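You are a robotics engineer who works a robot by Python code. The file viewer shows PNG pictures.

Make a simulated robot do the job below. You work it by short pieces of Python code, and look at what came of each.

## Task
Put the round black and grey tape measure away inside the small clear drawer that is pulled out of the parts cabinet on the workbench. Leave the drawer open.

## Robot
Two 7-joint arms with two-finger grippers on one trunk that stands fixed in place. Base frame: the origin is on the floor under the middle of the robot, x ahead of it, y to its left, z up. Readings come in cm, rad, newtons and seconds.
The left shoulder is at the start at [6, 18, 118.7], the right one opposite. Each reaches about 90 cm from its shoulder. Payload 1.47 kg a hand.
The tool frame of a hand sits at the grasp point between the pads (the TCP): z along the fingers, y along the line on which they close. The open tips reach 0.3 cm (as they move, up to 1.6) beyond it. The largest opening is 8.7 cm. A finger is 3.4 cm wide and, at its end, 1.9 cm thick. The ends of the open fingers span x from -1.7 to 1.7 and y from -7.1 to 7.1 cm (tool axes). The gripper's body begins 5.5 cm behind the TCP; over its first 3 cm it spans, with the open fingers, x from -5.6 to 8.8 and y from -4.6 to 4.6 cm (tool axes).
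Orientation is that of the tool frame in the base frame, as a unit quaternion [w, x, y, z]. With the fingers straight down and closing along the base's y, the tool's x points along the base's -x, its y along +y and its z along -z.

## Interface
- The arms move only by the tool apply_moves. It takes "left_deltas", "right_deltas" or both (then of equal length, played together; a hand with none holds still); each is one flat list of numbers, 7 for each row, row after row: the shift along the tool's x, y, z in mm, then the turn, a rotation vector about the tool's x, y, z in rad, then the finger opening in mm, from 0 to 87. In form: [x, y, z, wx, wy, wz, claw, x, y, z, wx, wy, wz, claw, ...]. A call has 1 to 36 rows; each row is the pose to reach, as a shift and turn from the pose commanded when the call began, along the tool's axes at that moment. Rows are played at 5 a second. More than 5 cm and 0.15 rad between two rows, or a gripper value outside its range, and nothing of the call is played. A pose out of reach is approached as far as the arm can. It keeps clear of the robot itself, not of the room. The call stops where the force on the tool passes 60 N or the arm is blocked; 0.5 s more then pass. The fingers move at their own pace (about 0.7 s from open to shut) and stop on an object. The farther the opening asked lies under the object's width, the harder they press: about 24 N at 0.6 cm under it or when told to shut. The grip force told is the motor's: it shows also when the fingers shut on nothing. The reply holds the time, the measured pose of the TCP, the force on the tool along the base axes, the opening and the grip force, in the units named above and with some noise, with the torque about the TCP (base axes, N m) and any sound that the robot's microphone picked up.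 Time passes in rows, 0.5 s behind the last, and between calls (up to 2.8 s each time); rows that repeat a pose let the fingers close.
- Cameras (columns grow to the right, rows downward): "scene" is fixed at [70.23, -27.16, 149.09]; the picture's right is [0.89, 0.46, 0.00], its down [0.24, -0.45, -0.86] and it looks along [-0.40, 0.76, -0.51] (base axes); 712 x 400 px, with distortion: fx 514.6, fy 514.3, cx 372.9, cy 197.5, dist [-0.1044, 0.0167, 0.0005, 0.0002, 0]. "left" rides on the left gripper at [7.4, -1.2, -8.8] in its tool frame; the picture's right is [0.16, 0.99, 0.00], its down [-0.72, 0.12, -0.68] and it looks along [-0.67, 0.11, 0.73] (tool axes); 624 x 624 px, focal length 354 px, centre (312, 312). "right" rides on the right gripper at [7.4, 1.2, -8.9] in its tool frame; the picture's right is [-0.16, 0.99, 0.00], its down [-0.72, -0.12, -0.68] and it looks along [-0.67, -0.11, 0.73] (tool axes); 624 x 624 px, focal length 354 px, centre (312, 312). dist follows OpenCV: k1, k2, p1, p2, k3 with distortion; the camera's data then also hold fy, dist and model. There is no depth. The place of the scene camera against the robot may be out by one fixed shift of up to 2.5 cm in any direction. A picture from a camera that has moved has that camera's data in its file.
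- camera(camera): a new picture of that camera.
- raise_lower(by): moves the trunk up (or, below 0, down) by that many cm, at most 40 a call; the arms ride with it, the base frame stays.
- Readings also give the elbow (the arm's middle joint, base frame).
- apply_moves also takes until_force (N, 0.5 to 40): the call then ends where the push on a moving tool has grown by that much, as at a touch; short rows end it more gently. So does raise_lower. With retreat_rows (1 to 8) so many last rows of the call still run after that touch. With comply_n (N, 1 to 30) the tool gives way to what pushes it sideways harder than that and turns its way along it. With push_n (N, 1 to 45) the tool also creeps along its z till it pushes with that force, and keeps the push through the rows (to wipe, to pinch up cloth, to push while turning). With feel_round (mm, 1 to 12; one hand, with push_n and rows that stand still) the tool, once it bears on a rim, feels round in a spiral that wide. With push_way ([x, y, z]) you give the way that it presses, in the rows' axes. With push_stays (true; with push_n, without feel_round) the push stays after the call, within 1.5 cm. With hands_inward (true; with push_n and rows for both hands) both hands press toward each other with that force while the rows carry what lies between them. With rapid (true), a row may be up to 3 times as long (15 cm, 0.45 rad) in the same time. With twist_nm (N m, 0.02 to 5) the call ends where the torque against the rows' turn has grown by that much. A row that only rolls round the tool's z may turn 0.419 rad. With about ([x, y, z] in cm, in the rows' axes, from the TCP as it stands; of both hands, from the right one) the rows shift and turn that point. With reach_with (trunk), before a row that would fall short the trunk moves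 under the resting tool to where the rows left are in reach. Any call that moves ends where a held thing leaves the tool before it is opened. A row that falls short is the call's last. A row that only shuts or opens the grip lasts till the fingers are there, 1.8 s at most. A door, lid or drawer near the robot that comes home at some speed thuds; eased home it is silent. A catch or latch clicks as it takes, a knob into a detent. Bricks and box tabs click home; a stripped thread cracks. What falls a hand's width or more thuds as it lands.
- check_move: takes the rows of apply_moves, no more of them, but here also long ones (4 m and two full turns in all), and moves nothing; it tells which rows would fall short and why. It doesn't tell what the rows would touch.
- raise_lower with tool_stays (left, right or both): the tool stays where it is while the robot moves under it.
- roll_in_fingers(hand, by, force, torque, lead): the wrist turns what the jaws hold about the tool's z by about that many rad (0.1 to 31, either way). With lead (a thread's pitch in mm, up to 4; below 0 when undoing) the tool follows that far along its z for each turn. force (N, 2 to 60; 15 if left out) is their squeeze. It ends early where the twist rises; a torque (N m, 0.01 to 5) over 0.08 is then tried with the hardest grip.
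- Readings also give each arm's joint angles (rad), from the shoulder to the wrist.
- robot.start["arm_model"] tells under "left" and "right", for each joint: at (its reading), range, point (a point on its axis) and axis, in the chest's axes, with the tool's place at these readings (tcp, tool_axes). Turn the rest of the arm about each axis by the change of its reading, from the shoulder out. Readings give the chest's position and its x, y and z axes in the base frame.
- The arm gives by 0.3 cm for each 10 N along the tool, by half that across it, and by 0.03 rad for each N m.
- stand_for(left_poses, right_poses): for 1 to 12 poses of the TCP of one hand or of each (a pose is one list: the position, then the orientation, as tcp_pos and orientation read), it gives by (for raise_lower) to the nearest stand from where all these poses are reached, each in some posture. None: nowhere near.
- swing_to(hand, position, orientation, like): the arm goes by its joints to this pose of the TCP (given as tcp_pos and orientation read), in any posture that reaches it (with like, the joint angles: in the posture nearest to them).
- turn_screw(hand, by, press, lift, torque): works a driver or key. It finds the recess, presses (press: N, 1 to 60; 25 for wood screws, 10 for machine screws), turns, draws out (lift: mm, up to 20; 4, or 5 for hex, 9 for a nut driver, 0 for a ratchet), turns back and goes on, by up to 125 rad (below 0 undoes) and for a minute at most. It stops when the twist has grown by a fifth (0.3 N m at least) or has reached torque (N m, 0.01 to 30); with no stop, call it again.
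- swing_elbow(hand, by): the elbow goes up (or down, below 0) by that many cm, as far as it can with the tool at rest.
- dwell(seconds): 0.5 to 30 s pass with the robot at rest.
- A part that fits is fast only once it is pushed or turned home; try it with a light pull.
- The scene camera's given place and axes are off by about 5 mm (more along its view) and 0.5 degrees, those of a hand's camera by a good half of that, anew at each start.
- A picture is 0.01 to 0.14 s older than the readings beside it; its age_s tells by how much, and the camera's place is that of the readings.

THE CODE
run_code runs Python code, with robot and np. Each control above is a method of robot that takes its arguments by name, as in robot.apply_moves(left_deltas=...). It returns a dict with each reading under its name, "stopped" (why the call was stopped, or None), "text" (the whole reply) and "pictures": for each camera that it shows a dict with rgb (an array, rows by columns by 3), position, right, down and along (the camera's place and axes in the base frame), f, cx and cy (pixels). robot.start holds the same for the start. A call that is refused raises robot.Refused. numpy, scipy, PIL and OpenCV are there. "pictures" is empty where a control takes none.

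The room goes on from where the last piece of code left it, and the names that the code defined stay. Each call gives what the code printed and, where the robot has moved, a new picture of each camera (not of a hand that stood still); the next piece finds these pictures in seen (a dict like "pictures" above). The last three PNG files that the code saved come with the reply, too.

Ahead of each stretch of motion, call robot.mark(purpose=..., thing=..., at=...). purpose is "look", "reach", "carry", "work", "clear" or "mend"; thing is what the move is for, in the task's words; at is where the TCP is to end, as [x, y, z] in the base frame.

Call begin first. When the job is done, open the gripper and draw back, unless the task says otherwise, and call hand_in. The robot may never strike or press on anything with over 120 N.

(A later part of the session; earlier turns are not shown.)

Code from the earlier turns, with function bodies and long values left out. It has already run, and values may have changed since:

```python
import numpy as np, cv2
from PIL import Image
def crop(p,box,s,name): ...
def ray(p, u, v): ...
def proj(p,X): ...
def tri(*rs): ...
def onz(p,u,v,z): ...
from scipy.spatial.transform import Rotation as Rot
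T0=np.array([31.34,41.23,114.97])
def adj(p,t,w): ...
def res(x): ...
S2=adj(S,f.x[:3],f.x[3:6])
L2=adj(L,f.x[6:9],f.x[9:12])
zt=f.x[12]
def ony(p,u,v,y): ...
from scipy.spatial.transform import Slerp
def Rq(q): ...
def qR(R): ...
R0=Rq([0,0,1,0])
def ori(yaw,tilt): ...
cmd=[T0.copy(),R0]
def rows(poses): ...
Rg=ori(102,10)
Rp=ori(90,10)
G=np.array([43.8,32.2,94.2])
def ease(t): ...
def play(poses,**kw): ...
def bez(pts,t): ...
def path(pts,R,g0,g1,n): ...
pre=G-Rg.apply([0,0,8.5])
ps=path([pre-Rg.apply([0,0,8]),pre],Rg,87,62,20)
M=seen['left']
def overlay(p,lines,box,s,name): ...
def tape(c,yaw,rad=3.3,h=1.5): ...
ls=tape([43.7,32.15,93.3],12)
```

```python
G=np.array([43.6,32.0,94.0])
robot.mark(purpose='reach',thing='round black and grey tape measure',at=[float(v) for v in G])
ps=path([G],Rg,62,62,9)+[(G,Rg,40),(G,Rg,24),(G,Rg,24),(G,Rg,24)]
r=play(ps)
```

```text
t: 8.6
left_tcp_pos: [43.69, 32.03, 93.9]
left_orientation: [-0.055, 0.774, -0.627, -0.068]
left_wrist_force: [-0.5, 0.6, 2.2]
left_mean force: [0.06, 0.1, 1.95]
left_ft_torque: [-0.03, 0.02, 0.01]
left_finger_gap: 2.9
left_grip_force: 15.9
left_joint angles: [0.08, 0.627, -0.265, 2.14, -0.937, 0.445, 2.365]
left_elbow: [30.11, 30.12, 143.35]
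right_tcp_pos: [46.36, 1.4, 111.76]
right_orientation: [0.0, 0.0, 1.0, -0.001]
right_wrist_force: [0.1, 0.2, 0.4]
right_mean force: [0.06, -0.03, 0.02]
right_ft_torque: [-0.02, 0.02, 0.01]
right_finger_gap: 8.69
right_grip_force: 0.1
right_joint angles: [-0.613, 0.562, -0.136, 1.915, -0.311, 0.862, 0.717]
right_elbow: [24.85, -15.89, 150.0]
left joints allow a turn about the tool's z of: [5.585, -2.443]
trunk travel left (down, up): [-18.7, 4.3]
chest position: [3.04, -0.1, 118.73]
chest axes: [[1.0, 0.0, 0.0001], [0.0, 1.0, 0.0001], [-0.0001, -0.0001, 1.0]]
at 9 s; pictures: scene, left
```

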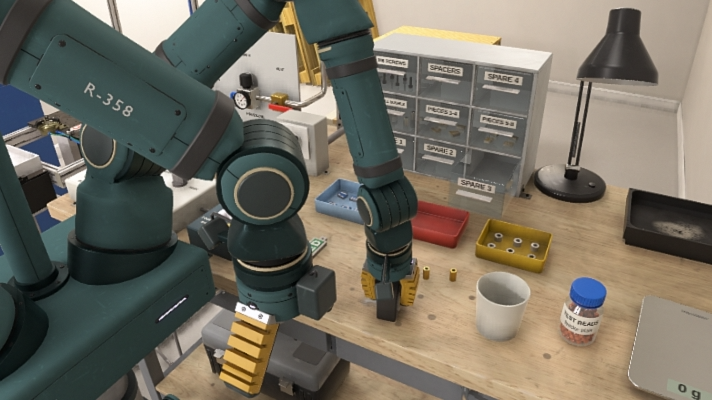

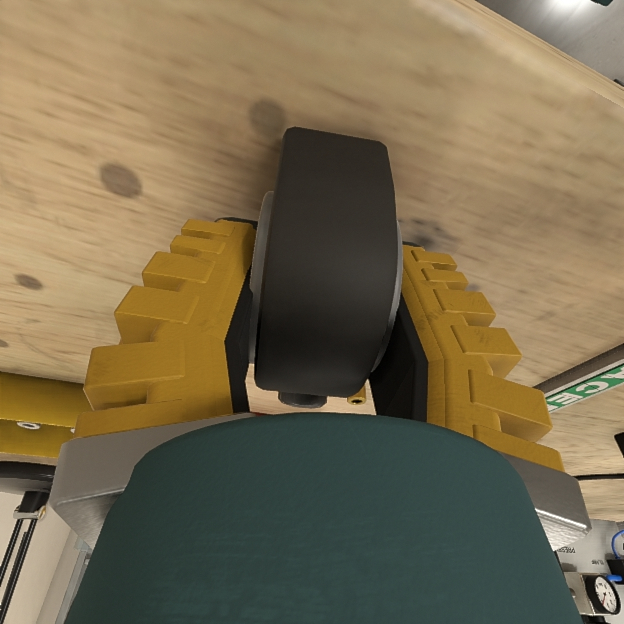

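```python
A=np.array([46.9,69.8,106.0])
ps=path([G+[0,0,14],[45,45,110],[46.9,64,109],A],Rp,21,21,22)
print(np.array([p[0] for p in ps]))
c=robot.check_move(left_deltas=rows(ps))['text'];print(c)
if c.startswith('every row'):
    robot.mark(purpose='carry',thing='tape measure to the open clear drawer',at=[float(v) for v in A])
    r=play(ps)
```

```text
[[ 43.6   32.    94.28]
 [ 43.6   32.03  95.1 ]
 [ 43.62  32.16  96.39]
 [ 43.65  32.48  98.01]
 [ 43.72  33.11  99.83]
 [ 43.83  34.17 101.7 ]
 [ 44.    35.74 103.48]
 [ 44.22  37.88 105.06]
 [ 44.49  40.56 106.36]
 [ 44.81  43.72 107.34]
 [ 45.16  47.24 108.  ]
 [ 45.51  50.93 108.35]
 [ 45.85  54.61 108.44]
 [ 46.15  58.08 108.32]
 [ 46.41  61.19 108.05]
 [ 46.61  63.82 107.69]
 [ 46.75  65.92 107.28]
 [ 46.83  67.5  106.87]
 [ 46.88  68.6  106.52]
 [ 46.9   69.3  106.24]
 [ 46.9   69.68 106.06]
 [ 46.9   69.8  106.  ]]
every row is in reach
t: 13.5
left_tcp_pos: [47.17, 69.74, 105.93]
left_orientation: [-0.06, 0.704, -0.704, -0.064]
left_wrist_force: [0.4, 0.1, -1.7]
left_ft_torque: [-0.03, 0.0, 0.02]
left_finger_gap: 2.59
left_grip_force: 18.9
left_joint angles: [0.773, 0.693, -0.072, 1.087, -0.368, 0.998, 0.897]
left_elbow: [24.43, 44.06, 136.59]
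right_tcp_pos: [46.38, 1.41, 111.75]
right_orientation: [0.0, 0.0, 1.0, -0.001]
right_wrist_force: [-0.1, 0.8, 0.3]
right_ft_torque: [0.03, 0.0, 0.0]
right_finger_gap: 8.69
right_grip_force: 0.0
right_joint angles: [-0.613, 0.564, -0.136, 1.915, -0.311, 0.862, 0.717]
right_elbow: [24.76, -15.9, 150.13]
left joints allow a turn about the tool's z of: [4.189, -2.618]
trunk travel left (down, up): [-18.7, 4.3]
chest position: [3.06, -0.08, 118.74]
chest axes: [[1.0, 0.0, -0.0001], [0.0, 1.0, 0.0], [0.0001, 0.0, 1.0]]
at 13 s; pictures: scene, left
```

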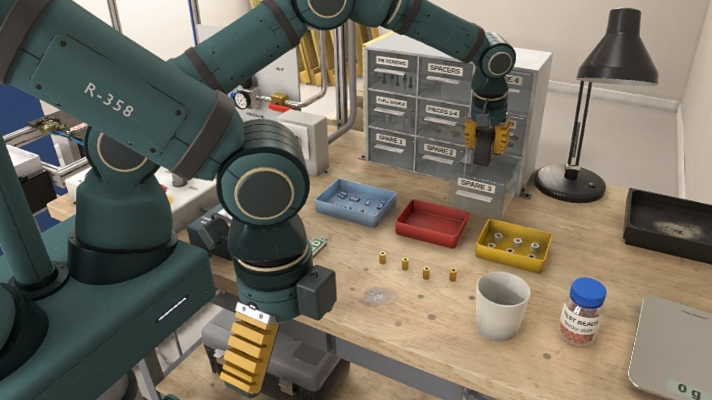

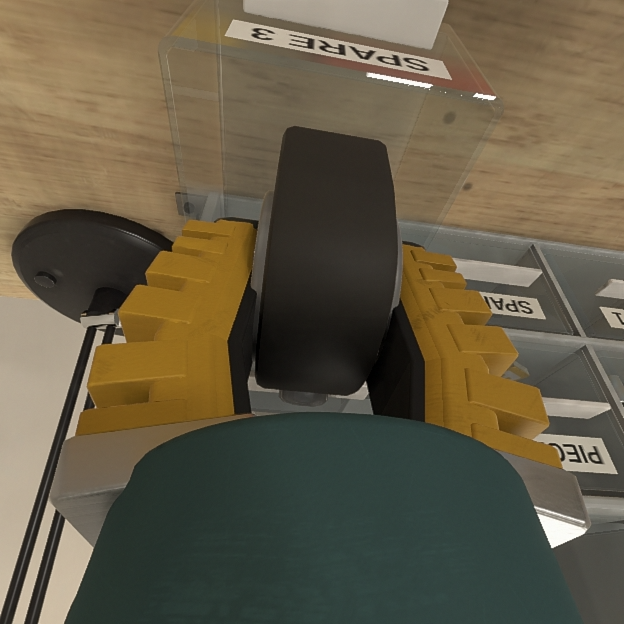

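```python
N=seen['left']
print('label TL',tri(ray(S2,458.5,177.5),ray(N,452,79)),'TR',tri(ray(S2,495.5,186.5),ray(N,225,36)))
print('rim',onz(N,160,40,99.4),onz(N,503,100,99.4),onz(N,168,48,99.4),onz(N,495,108,99.4))
print('spot',tri(ray(L2,573.2,228.8),ray(N,449,118)),onz(N,449,118,90))
print('cab bottom',onz(N,186,192,90),onz(N,530,238,90))
print('handle spare2',tri(ray(S2,350+512/5,20+718/5),ray(N,458,262)),tri(ray(S2,350+360/5,20+686/5),ray(N,542,270)))
print('handle pieces',tri(ray(S2,350+370/5,20+496/5),ray(N,609,404)))
```

```text
label TL (array([43.08, 65.06, 99.11]), [np.float64(0.036631922217991615), np.float64(0.036631922217971305)]) TR (array([51.02, 65.16, 98.94]), [np.float64(0.042069581178109966), np.float64(0.04206958117810014)])
rim [53.01 65.46 99.4 ] [41.04 65.3  99.4 ] [52.78 65.64 99.4 ] [41.17 65.6  99.4 ]
spot (array([38.67, 70.04, 90.16]), [np.float64(0.2774178336444823), np.float64(0.2774178336444705)]) [38.79 69.84 90.  ]
cab bottom [55.91 78.2  90.  ] [27.69 77.82 90.  ]
handle spare2 (array([37.99, 74.69, 97.31]), [np.float64(0.5703780026106788), np.float64(0.5703780026106744)]) (array([30.49, 75.79, 96.2 ]), [np.float64(0.09088957797160625), np.float64(0.09088957797157884)])
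handle pieces (array([ 30.38,  76.01, 105.73]), [np.float64(0.11145602951081406), np.float64(0.11145602951080565)])
at 13 s; pictures: none, as the robot has not moved
```

```python
B=np.array([46.85,70.7,94.0])
ps=[]
for z in [105.6,104.9,104,103,102,101,100,99,98,97.2,96.6,96.1,95.7,95.4,95.15,94.9,94.7,94.5,94.3,94.1]:
    y=np.interp(-z,[-106,-103.5,-99,-96.5],[69.8,70.3,70.45,70.7])
    ps.append((np.array([46.85,y,z]),Rp,21))
c=robot.check_move(left_deltas=rows(ps))['text'];print(c)
if c.startswith('every row'):
    robot.mark(purpose='carry',thing='tape measure into the open clear drawer',at=[46.9,70.7,94.8])
    r=play(ps,until_force=3.0)
```

```text
every row is in reach
t: 18.9
left_tcp_pos: [46.86, 70.63, 95.15]
left_orientation: [-0.06, 0.704, -0.704, -0.063]
left_wrist_force: [0.3, -0.4, -2.4]
left_ft_torque: [-0.05, -0.03, -0.01]
left_finger_gap: 2.62
left_grip_force: 19.3
left_joint angles: [0.838, 0.869, -0.052, 1.058, -0.398, 0.846, 0.918]
left_elbow: [26.46, 46.43, 130.34]
right_tcp_pos: [46.37, 1.41, 111.75]
right_orientation: [0.0, 0.0, 1.0, -0.001]
right_wrist_force: [0.4, -0.4, 0.2]
right_ft_torque: [0.02, -0.04, 0.02]
right_finger_gap: 8.69
right_grip_force: 0.1
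right_joint angles: [-0.613, 0.562, -0.136, 1.915, -0.311, 0.862, 0.717]
right_elbow: [24.72, -15.93, 149.94]
left joints allow a turn about the tool's z of: [4.189, -2.618]
trunk travel left (down, up): [-18.7, 4.3]
chest position: [3.05, -0.09, 118.72]
chest axes: [[1.0, 0.0, 0.0], [0.0, 1.0, 0.0], [0.0, 0.0, 1.0]]
stopped in row 17 (left hand): the force on the tool changed by as much as was asked; the commanded pose now lies on the row's line, as far along as the tool got
at 19 s; pictures: scene, left
```

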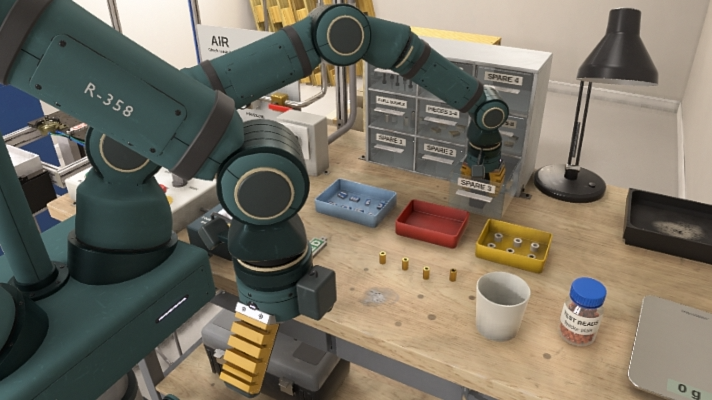

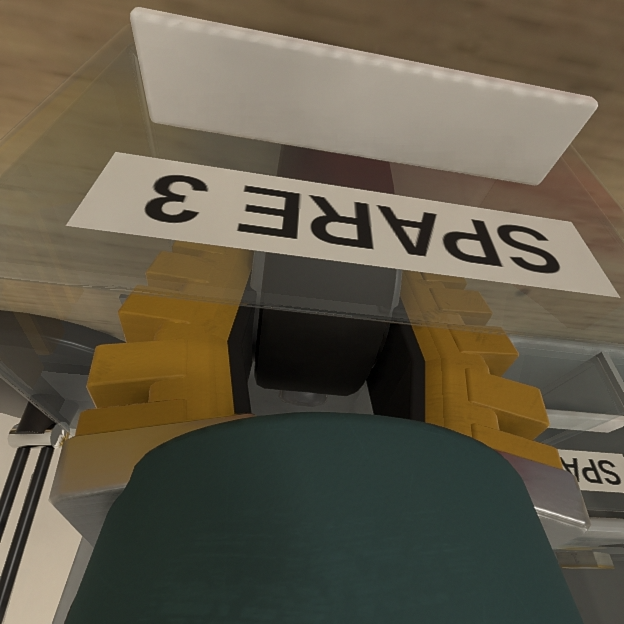

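```python
d=robot.dwell(seconds=0.6);print(d['text'][:420])
crop(seen['scene'],(440,125,540,230),9,'a.png')
print(tri(ray(S2,448.5,203.5),ray(L2,528,246.5)))
```

```text
t: 19.5
left_tcp_pos: [46.86, 70.65, 95.16]
left_orientation: [-0.06, 0.704, -0.704, -0.063]
left_wrist_force: [-0.5, 0.4, -2.2]
left_mean force: [0.01, -0.35, -1.53]
left_ft_torque: [-0.01, 0.02, -0.03]
left_finger_gap: 2.63
left_grip_force: 18.7
left_joint angles: [0.838, 0.867, -0.052, 1.058, -0.398, 0.846, 0.918]
left_elbow: [26.14, 46.24, 130.57]
right_tcp_pos: [46.39, 1.42, 111.75]
right_orientation: [0.0, 0.0,
(array([40.93, 66.16, 91.34]), [np.float64(0.21625483629606748), np.float64(0.2162548362960624)])
at 20 s; pictures: scene, a.png
```

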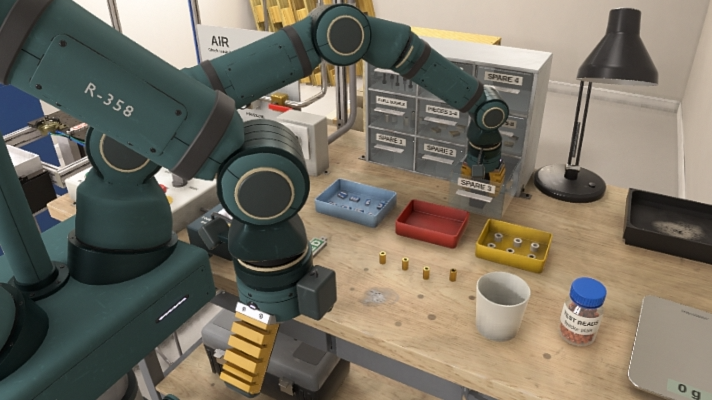

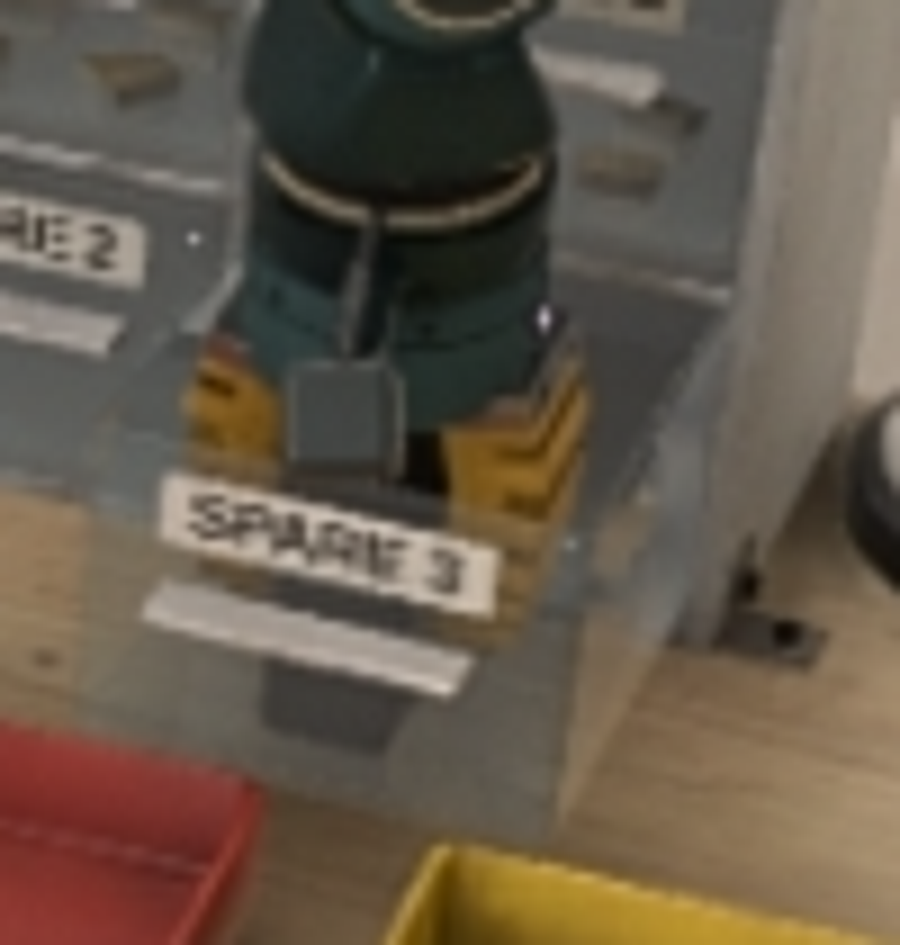

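```python
def tool_pt(u,v,x=1.7):
    o=np.array([7.4,-1.2,-8.8]);d=np.array([-0.6728,0.1079,0.7319])+(u-312)/354.2*np.array([0.158,0.987,0])+(v-312)/354.2*np.array([-0.7228,0.1152,-0.6814])
    return o+d*(x-o[0])/d[0]
print('gap 6.37',[tool_pt(*p) for p in[(105,225),(84,266),(73,318),(59,372),(520,280),(543,320),(558,380),(570,430),(201,230),(211,325),(232,400)]])
print('closed',[tool_pt(*p) for p in[(182,228),(146,272),(120,320),(88,385),(252,225),(248,340)]])
```

```text
gap 6.37 [array([ 1.7 , -6.02, -0.08]), array([ 1.7 , -5.74, -1.93]), array([ 1.7 , -5.2 , -3.61]), array([ 1.7 , -4.83, -4.93]), array([ 1.7 ,  6.3 , -0.01]), array([ 1.7 ,  6.14, -1.83]), array([ 1.7 ,  5.42, -3.92]), array([ 1.7 ,  4.98, -5.2 ]), array([ 1.7 , -3.54,  0.34]), array([ 1.7 , -2.5 , -3.39]), array([ 1.7 , -1.75, -5.19])]
closed [array([ 1.7 , -4.07,  0.3 ]), array([ 1.7 , -4.35, -1.87]), array([ 1.7 , -4.32, -3.53]), array([ 1.7 , -4.25, -5.14]), array([ 1.7 , -2.16,  1.02]), array([ 1.7 , -1.66, -3.7 ])]
at 20 s; pictures: none, as the robot has not moved
```

```python
C=cmd[0]+[0,0,-0.08];Rc=cmd[1]
E=np.array([46.0,60.0,114.0])
ps=[(C,Rc,21),(C,Rc,38),(C,Rc,48),(C,Rc,48)]
n=16
for i in range(1,n+1):
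    s=ease(i/n);p=bez([C,C+[0,-0.5,9],C+[0,-1.5,16],E],s)
    ps.append((p,Rc,float(np.interp(p[2],[105,113],[48,80]))))
print(np.array([list(p[0])+[p[2]] for p in ps]))
c=robot.check_move(left_deltas=rows(ps))['text'];print(c)
if c.startswith('every row'):
    robot.mark(purpose='clear',thing='tape measure in the open clear drawer',at=[float(v) for v in E])
    r=play(ps)
    crop(robot.camera(camera='scene')['pictures']['scene'],(440,130,540,230),10,'a.png')
```

```text
[[ 46.86  70.63  95.07  21.  ]
 [ 46.86  70.63  95.07  38.  ]
 [ 46.86  70.63  95.07  48.  ]
 [ 46.86  70.63  95.07  48.  ]
 [ 46.86  70.62  95.33  48.  ]
 [ 46.86  70.57  96.09  48.  ]
 [ 46.86  70.49  97.3   48.  ]
 [ 46.86  70.35  98.89  48.  ]
 [ 46.85  70.14 100.75  48.  ]
 [ 46.83  69.8  102.77  48.  ]
 [ 46.8   69.29 104.83  48.  ]
 [ 46.75  68.55 106.81  55.24]
 [ 46.68  67.57 108.62  62.48]
 [ 46.58  66.35 110.18  68.74]
 [ 46.46  64.97 111.47  73.87]
 [ 46.33  63.51 112.46  77.83]
 [ 46.2   62.14 113.17  80.  ]
 [ 46.09  61.01 113.65  80.  ]
 [ 46.02  60.26 113.91  80.  ]
 [ 46.    60.   114.    80.  ]]
every row is in reach
t: 24.4
left_tcp_pos: [45.92, 59.93, 114.08]
left_orientation: [0.062, -0.704, 0.705, 0.059]
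left_wrist_force: [-0.1, 0.7, -0.7]
left_ft_torque: [0.01, -0.01, 0.03]
left_finger_gap: 7.93
left_grip_force: 1.5
left_joint angles: [0.604, 0.398, -0.091, 1.449, -0.436, 0.995, 1.073]
left_elbow: [20.33, 38.65, 145.29]
right_tcp_pos: [46.38, 1.4, 111.75]
right_orientation: [0.0, 0.0, 1.0, -0.001]
right_wrist_force: [0.6, -0.6, 0.1]
right_ft_torque: [0.04, 0.02, 0.0]
right_finger_gap: 8.69
right_grip_force: 0.0
right_joint angles: [-0.613, 0.562, -0.136, 1.915, -0.311, 0.862, 0.717]
right_elbow: [24.72, -15.93, 149.94]
left joints allow a turn about the tool's z of: [4.363, -2.793]
trunk travel left (down, up): [-18.7, 4.3]
chest position: [3.06, -0.09, 118.73]
chest axes: [[1.0, 0.0, -0.0001], [0.0, 1.0, 0.0], [0.0001, 0.0, 1.0]]
at 24 s; pictures: scene, left, a.png
```

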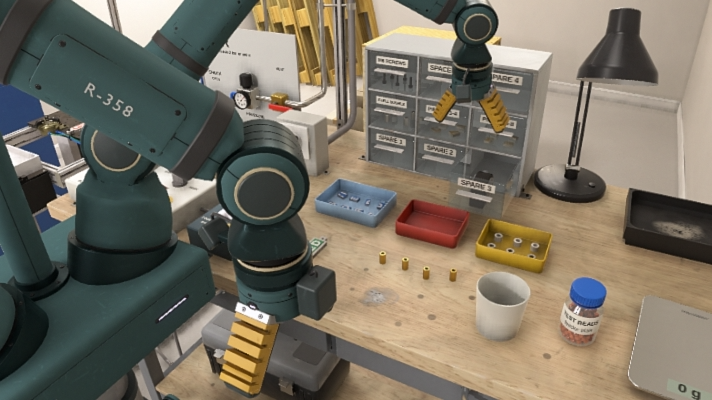

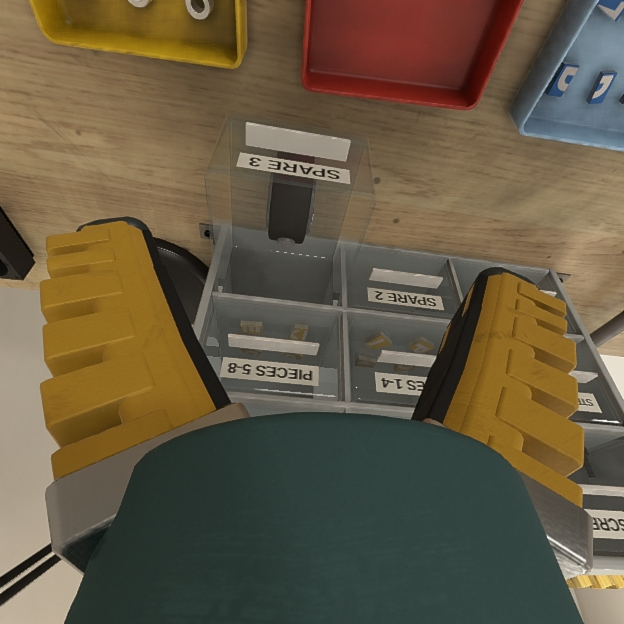

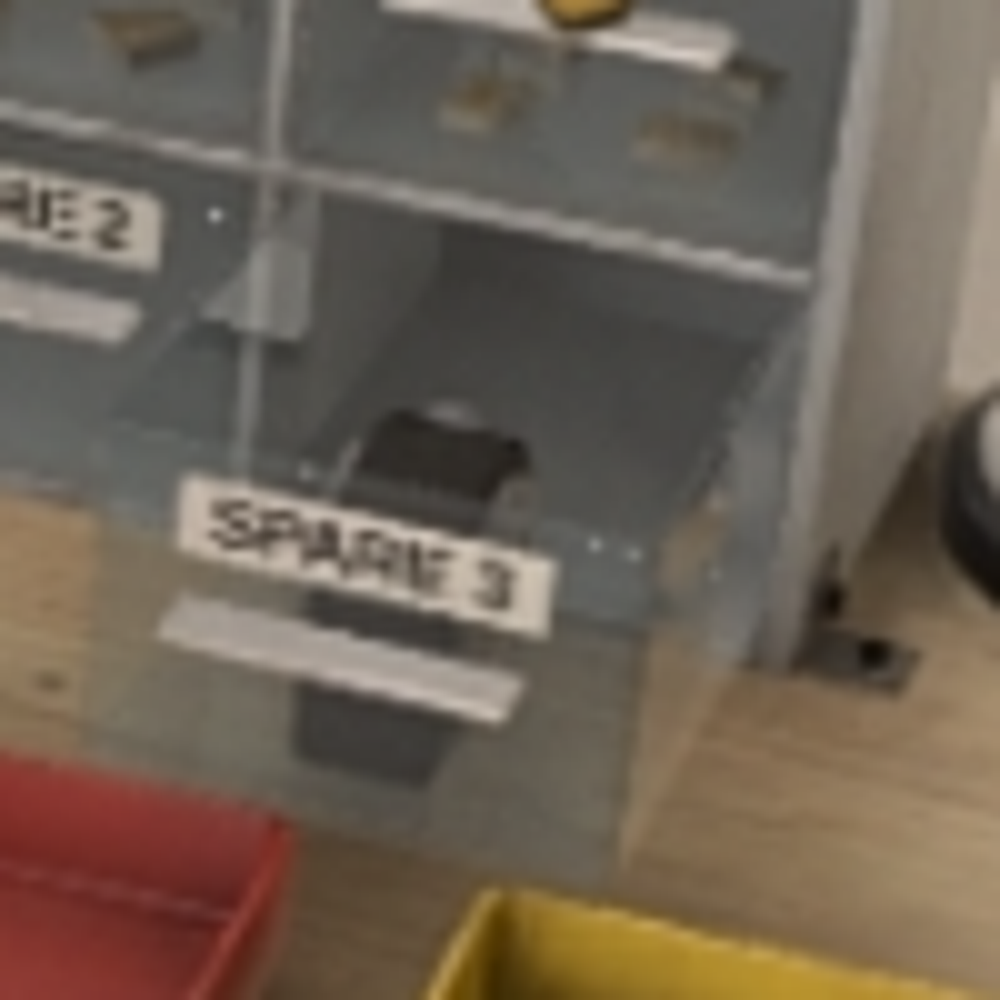

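Request:
hand_in()

```text
Handed in.
```

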